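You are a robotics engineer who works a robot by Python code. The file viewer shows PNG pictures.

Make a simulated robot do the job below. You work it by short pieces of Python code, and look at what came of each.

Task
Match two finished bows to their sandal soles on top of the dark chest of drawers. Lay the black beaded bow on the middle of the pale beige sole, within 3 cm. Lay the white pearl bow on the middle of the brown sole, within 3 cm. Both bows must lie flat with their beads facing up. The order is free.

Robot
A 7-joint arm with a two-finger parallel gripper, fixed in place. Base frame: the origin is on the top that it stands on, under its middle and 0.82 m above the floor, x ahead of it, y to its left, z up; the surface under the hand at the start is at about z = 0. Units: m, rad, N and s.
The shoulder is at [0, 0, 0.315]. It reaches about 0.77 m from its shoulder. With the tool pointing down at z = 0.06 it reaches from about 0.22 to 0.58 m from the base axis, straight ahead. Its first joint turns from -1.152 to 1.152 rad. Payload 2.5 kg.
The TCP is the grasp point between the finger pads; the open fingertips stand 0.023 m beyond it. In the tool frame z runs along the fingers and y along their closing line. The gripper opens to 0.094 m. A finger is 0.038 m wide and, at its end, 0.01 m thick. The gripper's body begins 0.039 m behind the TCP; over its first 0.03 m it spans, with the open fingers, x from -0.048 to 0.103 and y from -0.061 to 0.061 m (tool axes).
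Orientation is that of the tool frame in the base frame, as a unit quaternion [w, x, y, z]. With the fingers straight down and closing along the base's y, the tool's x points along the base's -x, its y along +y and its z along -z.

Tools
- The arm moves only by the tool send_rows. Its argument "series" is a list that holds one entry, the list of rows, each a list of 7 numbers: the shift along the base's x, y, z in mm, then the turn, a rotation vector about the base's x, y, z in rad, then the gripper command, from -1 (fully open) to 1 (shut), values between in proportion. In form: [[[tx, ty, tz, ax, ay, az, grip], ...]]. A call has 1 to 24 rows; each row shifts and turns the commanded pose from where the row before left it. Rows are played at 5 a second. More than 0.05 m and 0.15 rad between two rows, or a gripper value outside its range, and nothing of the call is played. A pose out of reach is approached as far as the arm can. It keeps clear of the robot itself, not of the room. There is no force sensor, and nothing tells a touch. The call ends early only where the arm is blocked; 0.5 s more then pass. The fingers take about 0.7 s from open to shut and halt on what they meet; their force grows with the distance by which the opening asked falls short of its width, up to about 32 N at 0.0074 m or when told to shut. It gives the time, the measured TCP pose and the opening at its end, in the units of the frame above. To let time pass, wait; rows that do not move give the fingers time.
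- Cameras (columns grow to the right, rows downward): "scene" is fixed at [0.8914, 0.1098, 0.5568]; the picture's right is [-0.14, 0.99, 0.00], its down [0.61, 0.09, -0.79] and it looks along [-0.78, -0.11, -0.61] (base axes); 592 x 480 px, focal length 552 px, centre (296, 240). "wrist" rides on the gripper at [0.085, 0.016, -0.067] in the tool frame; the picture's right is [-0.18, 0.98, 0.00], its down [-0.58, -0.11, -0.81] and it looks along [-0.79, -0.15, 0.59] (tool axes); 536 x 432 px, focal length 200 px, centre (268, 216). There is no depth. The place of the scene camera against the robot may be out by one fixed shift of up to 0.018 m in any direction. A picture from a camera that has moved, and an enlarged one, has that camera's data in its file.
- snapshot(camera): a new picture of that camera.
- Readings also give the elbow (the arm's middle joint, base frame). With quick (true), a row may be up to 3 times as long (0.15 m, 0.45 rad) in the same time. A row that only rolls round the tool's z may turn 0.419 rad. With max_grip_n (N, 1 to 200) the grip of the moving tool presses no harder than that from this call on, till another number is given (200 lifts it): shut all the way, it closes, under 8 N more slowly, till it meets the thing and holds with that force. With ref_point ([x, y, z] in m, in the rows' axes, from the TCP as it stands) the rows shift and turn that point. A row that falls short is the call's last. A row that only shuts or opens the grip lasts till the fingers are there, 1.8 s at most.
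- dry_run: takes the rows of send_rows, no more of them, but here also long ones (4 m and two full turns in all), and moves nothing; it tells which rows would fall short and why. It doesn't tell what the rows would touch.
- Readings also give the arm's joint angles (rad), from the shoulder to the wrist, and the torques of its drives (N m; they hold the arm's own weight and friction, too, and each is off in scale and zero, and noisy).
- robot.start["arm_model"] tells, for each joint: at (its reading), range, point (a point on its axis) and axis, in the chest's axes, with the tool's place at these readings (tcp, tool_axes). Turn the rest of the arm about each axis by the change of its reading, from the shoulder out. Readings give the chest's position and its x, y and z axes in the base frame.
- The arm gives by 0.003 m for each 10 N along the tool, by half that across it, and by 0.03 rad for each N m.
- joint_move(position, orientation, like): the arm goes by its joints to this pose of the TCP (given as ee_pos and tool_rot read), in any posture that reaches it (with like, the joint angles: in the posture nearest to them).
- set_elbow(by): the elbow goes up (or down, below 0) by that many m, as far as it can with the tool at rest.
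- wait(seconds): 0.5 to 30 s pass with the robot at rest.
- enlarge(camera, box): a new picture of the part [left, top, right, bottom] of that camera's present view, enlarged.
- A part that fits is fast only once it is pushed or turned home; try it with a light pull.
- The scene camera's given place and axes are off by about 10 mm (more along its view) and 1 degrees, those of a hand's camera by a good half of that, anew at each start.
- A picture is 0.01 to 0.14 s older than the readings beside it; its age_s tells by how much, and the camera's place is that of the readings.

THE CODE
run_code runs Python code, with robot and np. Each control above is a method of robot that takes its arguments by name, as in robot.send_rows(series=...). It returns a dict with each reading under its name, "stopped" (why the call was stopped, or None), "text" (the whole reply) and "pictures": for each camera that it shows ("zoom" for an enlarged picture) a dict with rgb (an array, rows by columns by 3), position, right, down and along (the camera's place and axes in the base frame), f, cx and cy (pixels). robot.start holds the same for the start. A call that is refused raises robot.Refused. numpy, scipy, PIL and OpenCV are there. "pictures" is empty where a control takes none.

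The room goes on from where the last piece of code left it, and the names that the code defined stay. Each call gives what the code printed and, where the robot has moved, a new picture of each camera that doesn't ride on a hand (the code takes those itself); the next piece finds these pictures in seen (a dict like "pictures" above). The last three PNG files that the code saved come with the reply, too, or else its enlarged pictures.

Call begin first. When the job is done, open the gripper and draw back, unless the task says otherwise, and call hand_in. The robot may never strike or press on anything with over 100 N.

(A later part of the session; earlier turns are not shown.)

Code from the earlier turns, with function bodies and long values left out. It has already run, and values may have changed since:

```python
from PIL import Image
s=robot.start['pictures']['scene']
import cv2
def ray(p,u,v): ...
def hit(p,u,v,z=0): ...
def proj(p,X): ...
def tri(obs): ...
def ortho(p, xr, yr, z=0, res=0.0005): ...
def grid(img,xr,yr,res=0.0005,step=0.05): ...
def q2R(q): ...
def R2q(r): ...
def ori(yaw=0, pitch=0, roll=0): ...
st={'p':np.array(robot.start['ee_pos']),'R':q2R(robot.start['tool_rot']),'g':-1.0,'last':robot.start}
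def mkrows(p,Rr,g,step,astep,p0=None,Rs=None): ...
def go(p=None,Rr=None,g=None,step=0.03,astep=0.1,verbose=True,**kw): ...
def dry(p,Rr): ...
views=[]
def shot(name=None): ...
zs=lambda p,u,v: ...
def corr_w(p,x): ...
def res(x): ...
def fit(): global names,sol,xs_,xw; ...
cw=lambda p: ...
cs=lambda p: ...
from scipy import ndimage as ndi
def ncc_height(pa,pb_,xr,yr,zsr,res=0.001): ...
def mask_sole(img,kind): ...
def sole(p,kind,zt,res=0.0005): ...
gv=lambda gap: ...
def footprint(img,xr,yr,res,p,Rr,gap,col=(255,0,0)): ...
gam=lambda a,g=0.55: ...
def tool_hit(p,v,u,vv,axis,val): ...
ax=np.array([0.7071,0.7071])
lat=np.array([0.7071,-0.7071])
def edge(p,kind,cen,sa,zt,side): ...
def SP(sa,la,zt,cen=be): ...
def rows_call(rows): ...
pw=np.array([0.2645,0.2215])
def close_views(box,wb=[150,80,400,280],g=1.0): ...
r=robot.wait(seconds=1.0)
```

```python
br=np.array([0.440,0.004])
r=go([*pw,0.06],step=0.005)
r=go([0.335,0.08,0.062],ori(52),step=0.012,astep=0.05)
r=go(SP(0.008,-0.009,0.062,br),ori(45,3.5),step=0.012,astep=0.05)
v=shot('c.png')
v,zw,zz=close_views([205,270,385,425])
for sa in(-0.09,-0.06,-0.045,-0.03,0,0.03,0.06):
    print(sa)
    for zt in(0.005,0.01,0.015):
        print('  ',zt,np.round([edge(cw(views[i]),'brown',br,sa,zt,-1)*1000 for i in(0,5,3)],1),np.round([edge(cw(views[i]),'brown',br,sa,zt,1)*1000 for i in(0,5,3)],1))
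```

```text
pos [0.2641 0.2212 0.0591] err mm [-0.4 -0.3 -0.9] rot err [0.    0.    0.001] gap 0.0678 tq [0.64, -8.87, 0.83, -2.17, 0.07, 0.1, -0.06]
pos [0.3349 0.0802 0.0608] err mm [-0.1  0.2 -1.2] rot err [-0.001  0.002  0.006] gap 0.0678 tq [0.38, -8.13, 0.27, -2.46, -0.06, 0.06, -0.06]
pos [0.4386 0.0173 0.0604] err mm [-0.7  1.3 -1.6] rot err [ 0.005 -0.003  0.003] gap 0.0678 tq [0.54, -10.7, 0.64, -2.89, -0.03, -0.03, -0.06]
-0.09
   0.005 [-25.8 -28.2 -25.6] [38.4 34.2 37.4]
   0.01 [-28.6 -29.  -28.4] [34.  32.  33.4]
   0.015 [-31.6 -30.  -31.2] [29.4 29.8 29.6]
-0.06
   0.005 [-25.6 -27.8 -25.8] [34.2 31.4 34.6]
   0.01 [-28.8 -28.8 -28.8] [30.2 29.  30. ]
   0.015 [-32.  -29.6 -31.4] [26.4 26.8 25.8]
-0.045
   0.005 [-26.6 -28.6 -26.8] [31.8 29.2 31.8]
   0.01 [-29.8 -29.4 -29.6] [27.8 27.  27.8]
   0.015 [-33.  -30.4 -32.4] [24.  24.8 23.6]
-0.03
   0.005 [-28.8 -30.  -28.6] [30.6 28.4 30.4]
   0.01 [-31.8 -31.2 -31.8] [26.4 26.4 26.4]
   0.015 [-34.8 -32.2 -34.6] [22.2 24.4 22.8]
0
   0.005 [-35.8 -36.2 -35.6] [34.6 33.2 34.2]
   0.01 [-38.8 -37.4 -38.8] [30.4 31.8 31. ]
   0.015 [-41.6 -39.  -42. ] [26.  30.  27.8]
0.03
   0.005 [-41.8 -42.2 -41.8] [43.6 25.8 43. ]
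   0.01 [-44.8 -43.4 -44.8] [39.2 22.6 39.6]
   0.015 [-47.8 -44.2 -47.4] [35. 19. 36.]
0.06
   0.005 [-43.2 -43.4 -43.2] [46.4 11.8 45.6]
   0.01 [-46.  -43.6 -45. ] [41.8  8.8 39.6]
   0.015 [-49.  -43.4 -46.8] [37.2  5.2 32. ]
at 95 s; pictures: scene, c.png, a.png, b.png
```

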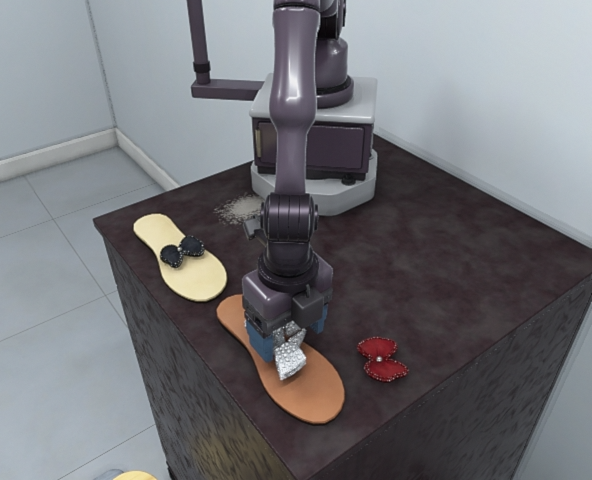

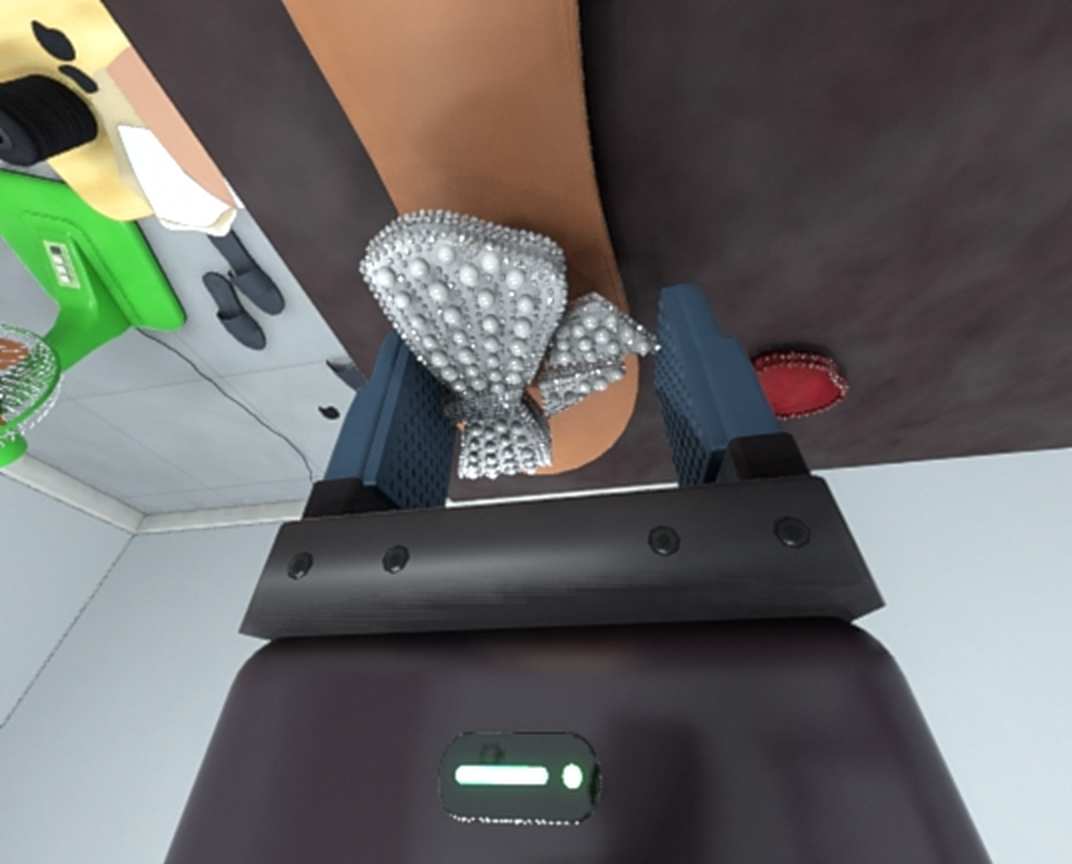

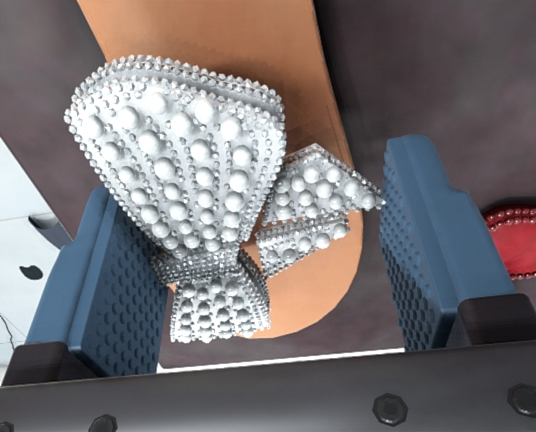

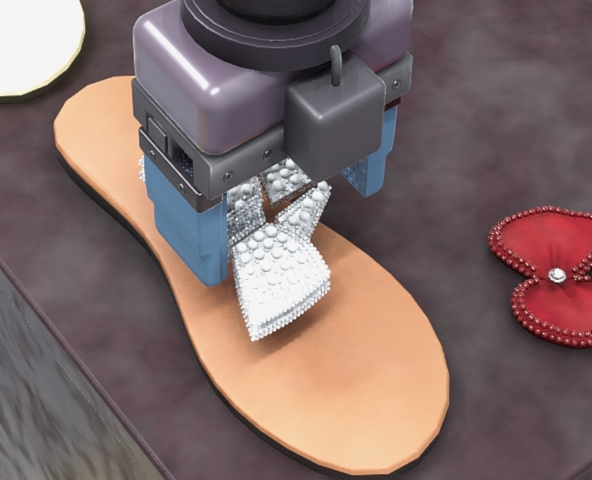

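```python
ref=zw['rgb'].astype(np.uint8)
def shift_of(img):
    out=[]
    for (x0,y0,x1,y1) in[(110,90,250,170),(180,290,260,335),(275,165,350,215)]:
        t=cv2.cvtColor(ref[y0:y1,x0:x1],cv2.COLOR_RGB2GRAY); m=cv2.matchTemplate(cv2.cvtColor(img[y0-15:y1+15,x0-15:x1+15],cv2.COLOR_RGB2GRAY),t,cv2.TM_CCOEFF_NORMED)
        j,i=np.unravel_index(m.argmax(),m.shape); out.append((int(i-15),int(j-15)))
    return out
r=go(SP(0.009,-0.009,0.046,br),step=0.004)
for zc in(0.042,0.040,0.0385,0.037,0.0355):
    r=go(SP(0.009,-0.009,zc,br),step=0.002)
    sh=shift_of(robot.enlarge(camera='wrist',box=[150,80,400,280])['pictures']['zoom']['rgb']); print(zc,sh)
    if max(abs(q[1]) for q in sh)>=2: break
v,zw,zz=close_views([225,290,355,395])
```

```text
pos [0.44   0.0163 0.0459] err mm [ 0.  -0.4 -0.1] rot err [ 0.003 -0.004  0.003] gap 0.0678 tq [0.04, -10.25, 0.39, -3.39, -0.01, -0.02, -0.03]
pos [0.4401 0.0168 0.0416] err mm [ 0.1  0.1 -0.4] rot err [ 0.003 -0.004  0.003] gap 0.0678 tq [0.03, -10.56, 0.34, -3.34, 0.0, 0.01, -0.02]
0.042 [(0, 0), (0, 0), (0, 0)]
pos [0.4376 0.0165 0.0397] err mm [-2.4 -0.2 -0.3] rot err [ 0.003 -0.004  0.003] gap 0.0678 tq [0.08, -10.49, 0.37, -3.37, -0.01, 0.02, -0.02]
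0.04 [(0, 0), (0, 0), (0, 0)]
pos [0.4383 0.0155 0.0382] err mm [-1.7 -1.2 -0.3] rot err [ 0.003 -0.004  0.003] gap 0.0678 tq [0.22, -10.56, 0.46, -3.29, 0.0, -0.03, 0.0]
0.0385 [(0, 0), (0, 0), (0, 0)]
pos [0.4398 0.0163 0.0366] err mm [-0.2 -0.4 -0.4] rot err [ 0.003 -0.004  0.003] gap 0.0678 tq [-0.19, -10.94, 0.51, -2.88, -0.01, -0.05, 0.0]
0.037 [(0, -3), (0, 1), (0, -1)]
at 99 s; pictures: scene, a.png, b.png
```

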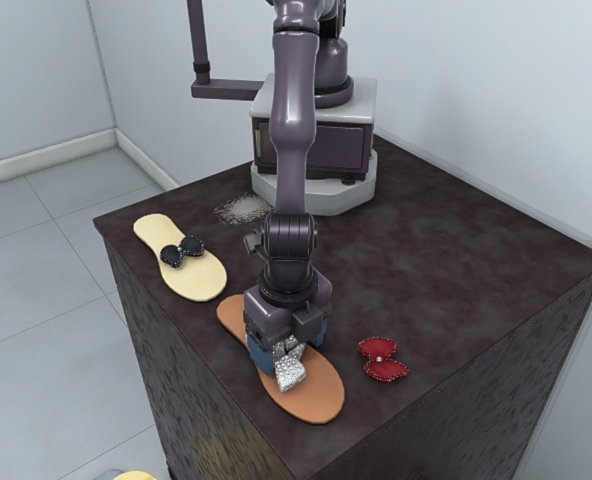

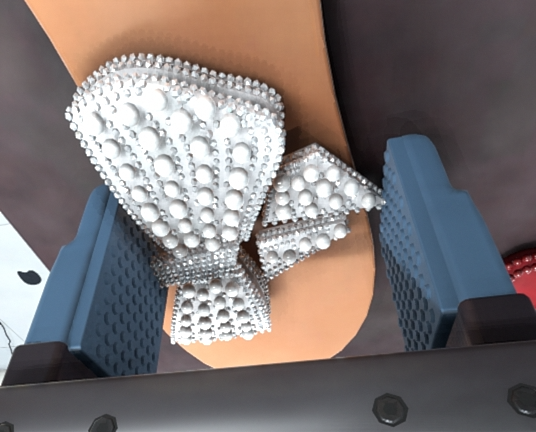

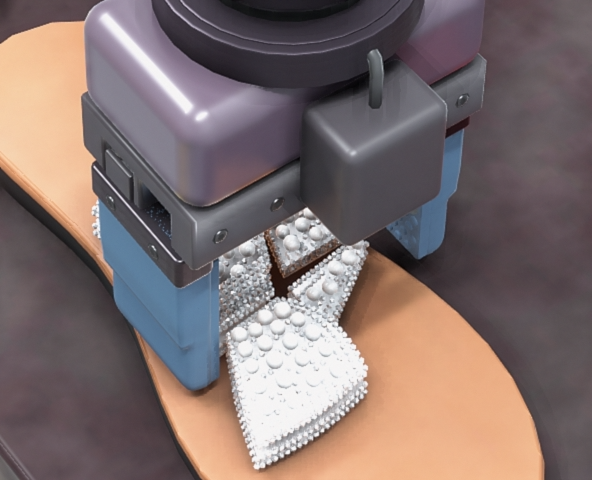

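```python
r=rows_call([[0,0,0,0,0,0,gv(g_)] for g_ in(0.071,0.071,0.075,0.075,0.080,0.086,0.0936,0.0936)])
v,zw,zz=close_views([225,290,355,395])
r=go(st['p']+[0,0,0.035],g=-1,step=0.005)
r=go([0.42,0.02,0.15],ori(-20,12),step=0.02)
v=shot('c.png')
```

```text
None [0.4395, 0.0164, 0.0366] 0.0935 [0.38, -10.56, 0.48, -2.84, 0.03, 0.08, -0.01]
pos [0.4398 0.016  0.0721] err mm [-0.2 -0.7  0.1] rot err [0.003 0.003 0.001] gap 0.0935 tq [0.15, -10.52, 0.39, -3.36, 0.01, 0.13, -0.01]
pos [0.4184 0.0203 0.1491] err mm [-1.6  0.3 -0.9] rot err [-0.001 -0.002 -0.005] gap 0.0935 tq [0.23, -9.78, -0.33, -3.63, 0.11, 0.29, -0.06]
at 106 s; pictures: scene, a.png, b.png, c.png
```

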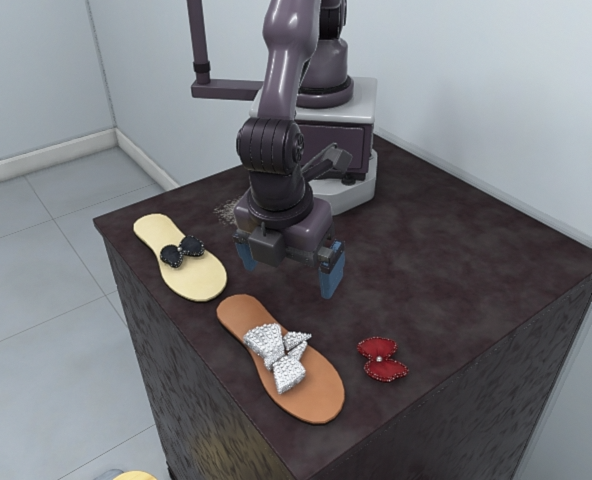

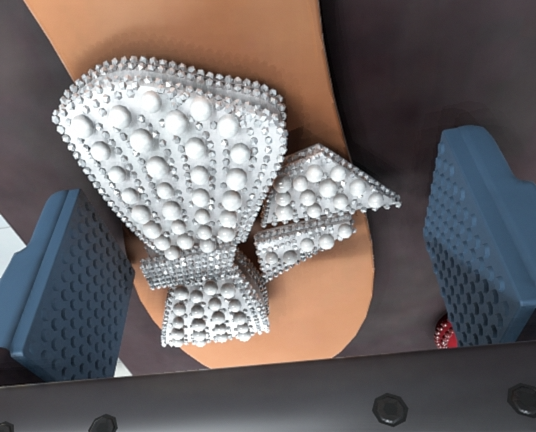

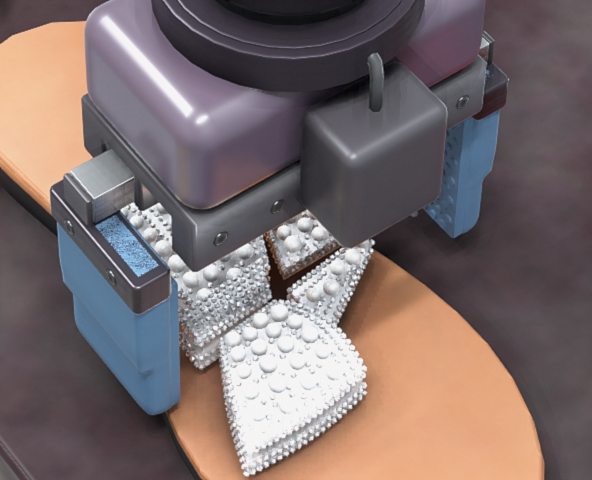

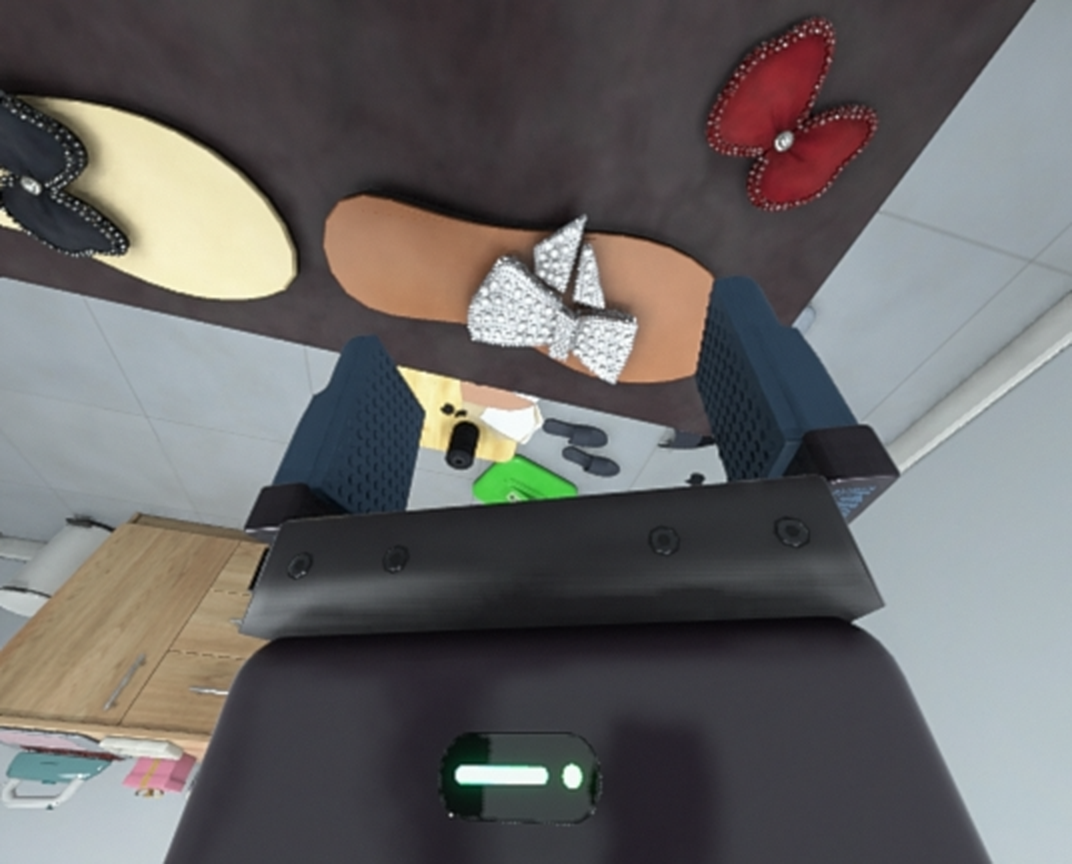

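```python
vW=views[-1]
xr=(0.32,0.56);yr=(-0.115,0.125)
im=ortho(cw(vW),xr,yr,0.024,0.0004)
h=cv2.cvtColor(im,cv2.COLOR_RGB2HSV).astype(int); m=(h[...,1]<35)&(h[...,2]>140)
rr,cc=np.mgrid[:m.shape[0],:m.shape[1]]; XY=np.stack([xr[1]-rr*0.0004,yr[1]-cc*0.0004],-1)
m&=(np.abs((XY-br)@lat)<0.052)&(np.abs((XY-br)@ax)<0.075); m=ndi.binary_fill_holes(ndi.binary_closing(m,iterations=2))
c=XY[m].mean(0); print('white centroid',c,'offset mm',np.linalg.norm(c-br)*1000)
im=grid(im,xr,yr,0.0004,0.05); cv2.circle(im,(int((yr[1]-br[1])/0.0004),int((xr[1]-br[0])/0.0004)),75,(255,0,0),1)
Image.fromarray(im).save('a.png')
r=go([0.33,0.17,0.25],ori(0,0),step=0.03)
r=robot.wait(seconds=3); st['last']=r
s2=robot.snapshot(camera='scene')['pictures']['scene']
z1=robot.enlarge(camera='scene',box=[125,205,245,305])['pictures']['zoom']; z3=robot.enlarge(camera='scene',box=[200,285,370,425])['pictures']['zoom']
Image.fromarray(np.hstack([z1['rgb'],z3['rgb']])).save('b.png')
Image.fromarray(((s['rgb'].astype(int)+s2['rgb'])//2).astype(np.uint8)).resize((1184,960),Image.LANCZOS).save('c.png')
X,e=tri([(cw(vW),32/2,186/2),(cw([q for q in views if np.linalg.norm(q['tcp']-[0.2453,-0.1645,0.1393])<0.002][0]),551/2,311/2)])
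print('black stud',X,e,'offset mm',np.linalg.norm(X[:2]-[0.262,-0.186])*1000)
```

```text
white centroid [0.4461 0.0076] offset mm 7.0669267459049685
pos [0.3296 0.1706 0.252 ] err mm [-0.4  0.6  2. ] rot err [ 0.004 -0.002  0.   ] gap 0.0935 tq [0.22, -7.19, 0.2, -4.69, -0.05, 0.12, 0.05]
black stud [ 0.2628 -0.1837  0.0151] [array([-0. , -0.6]), array([0. , 0.5])] offset mm 2.4387762940937354
at 111 s; pictures: scene, a.png, b.png, c.png
```

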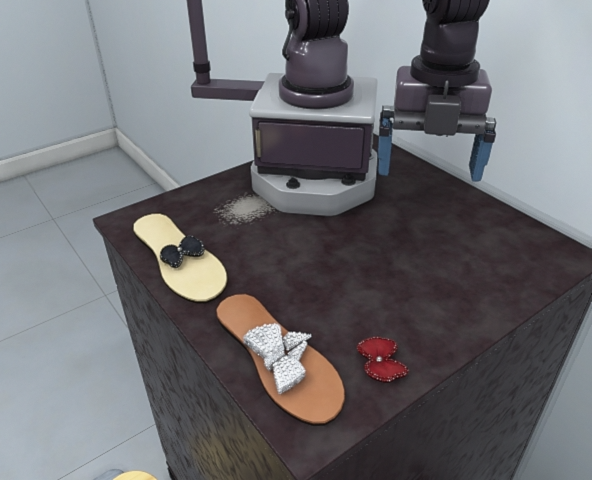

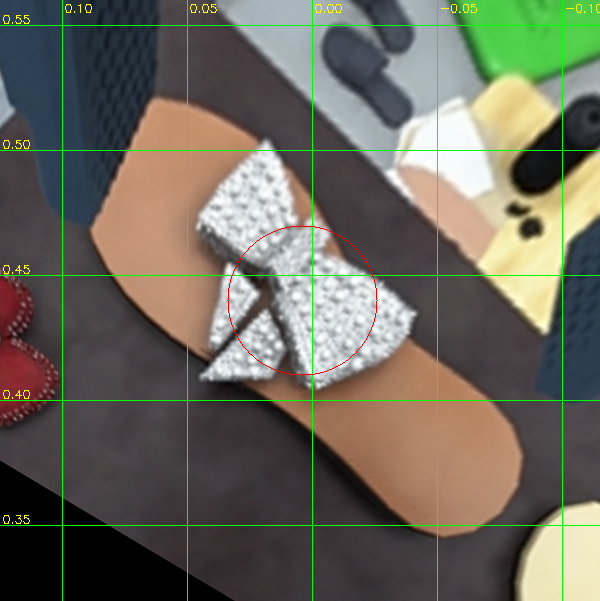

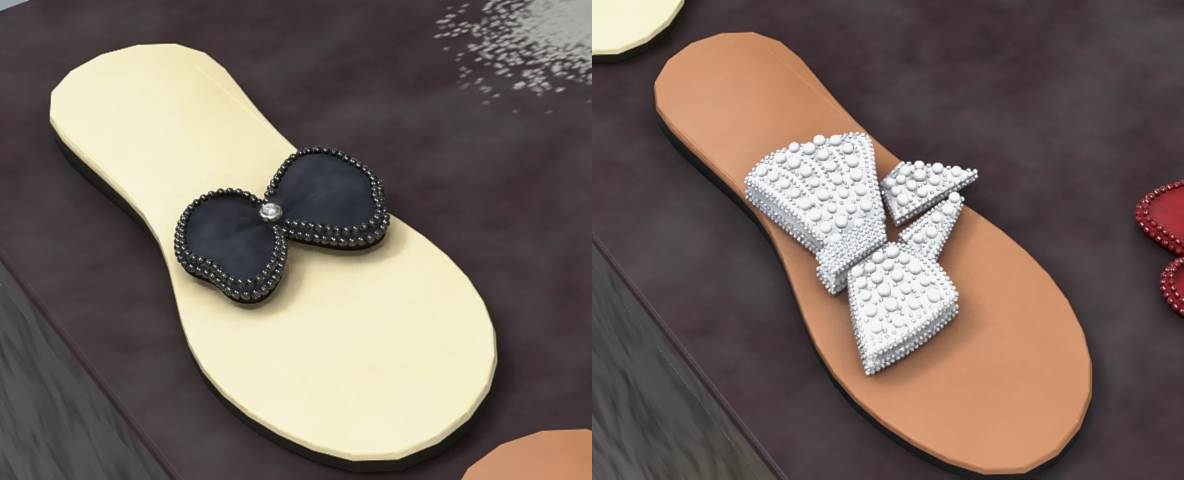

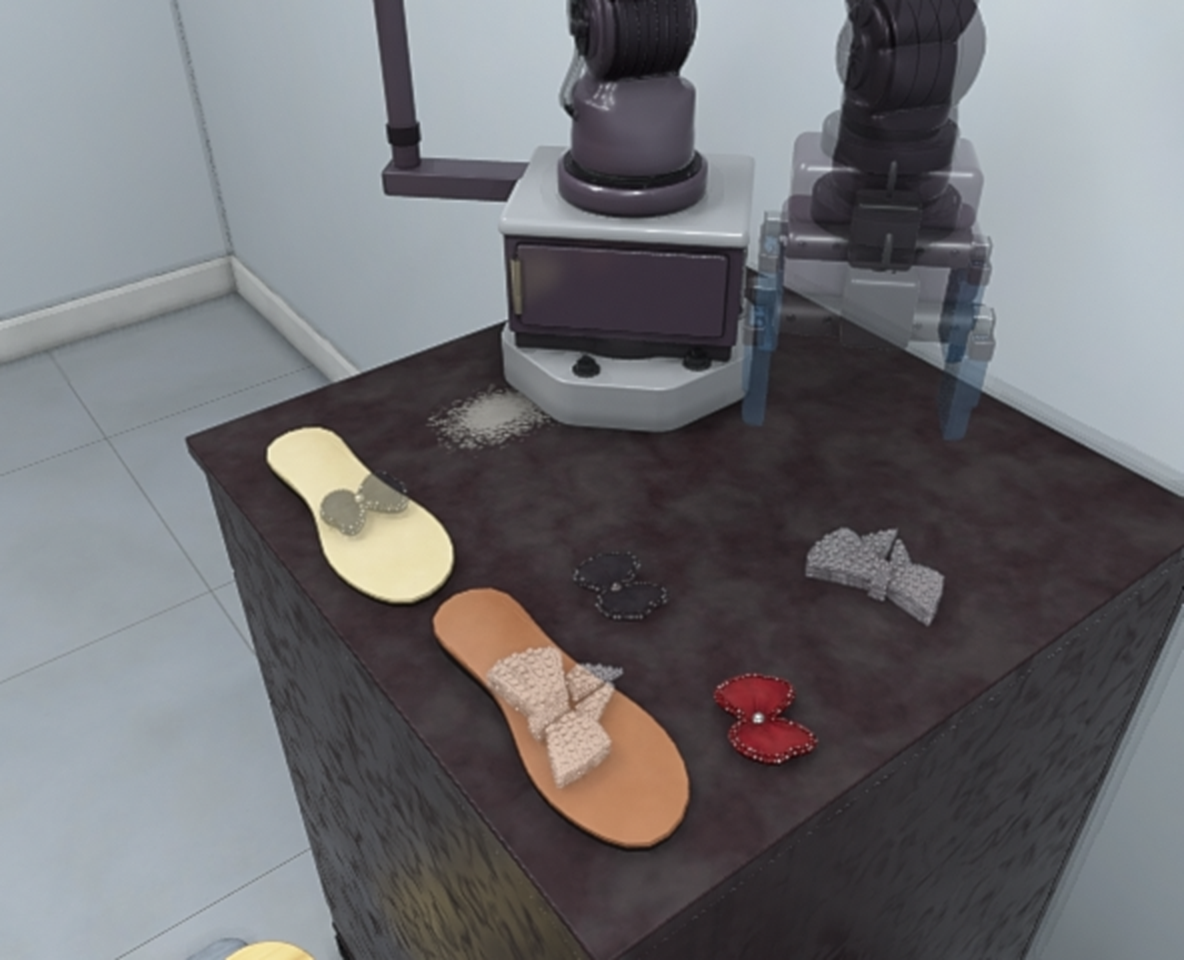

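Request:
hand_in()

```text
Handed in.
```

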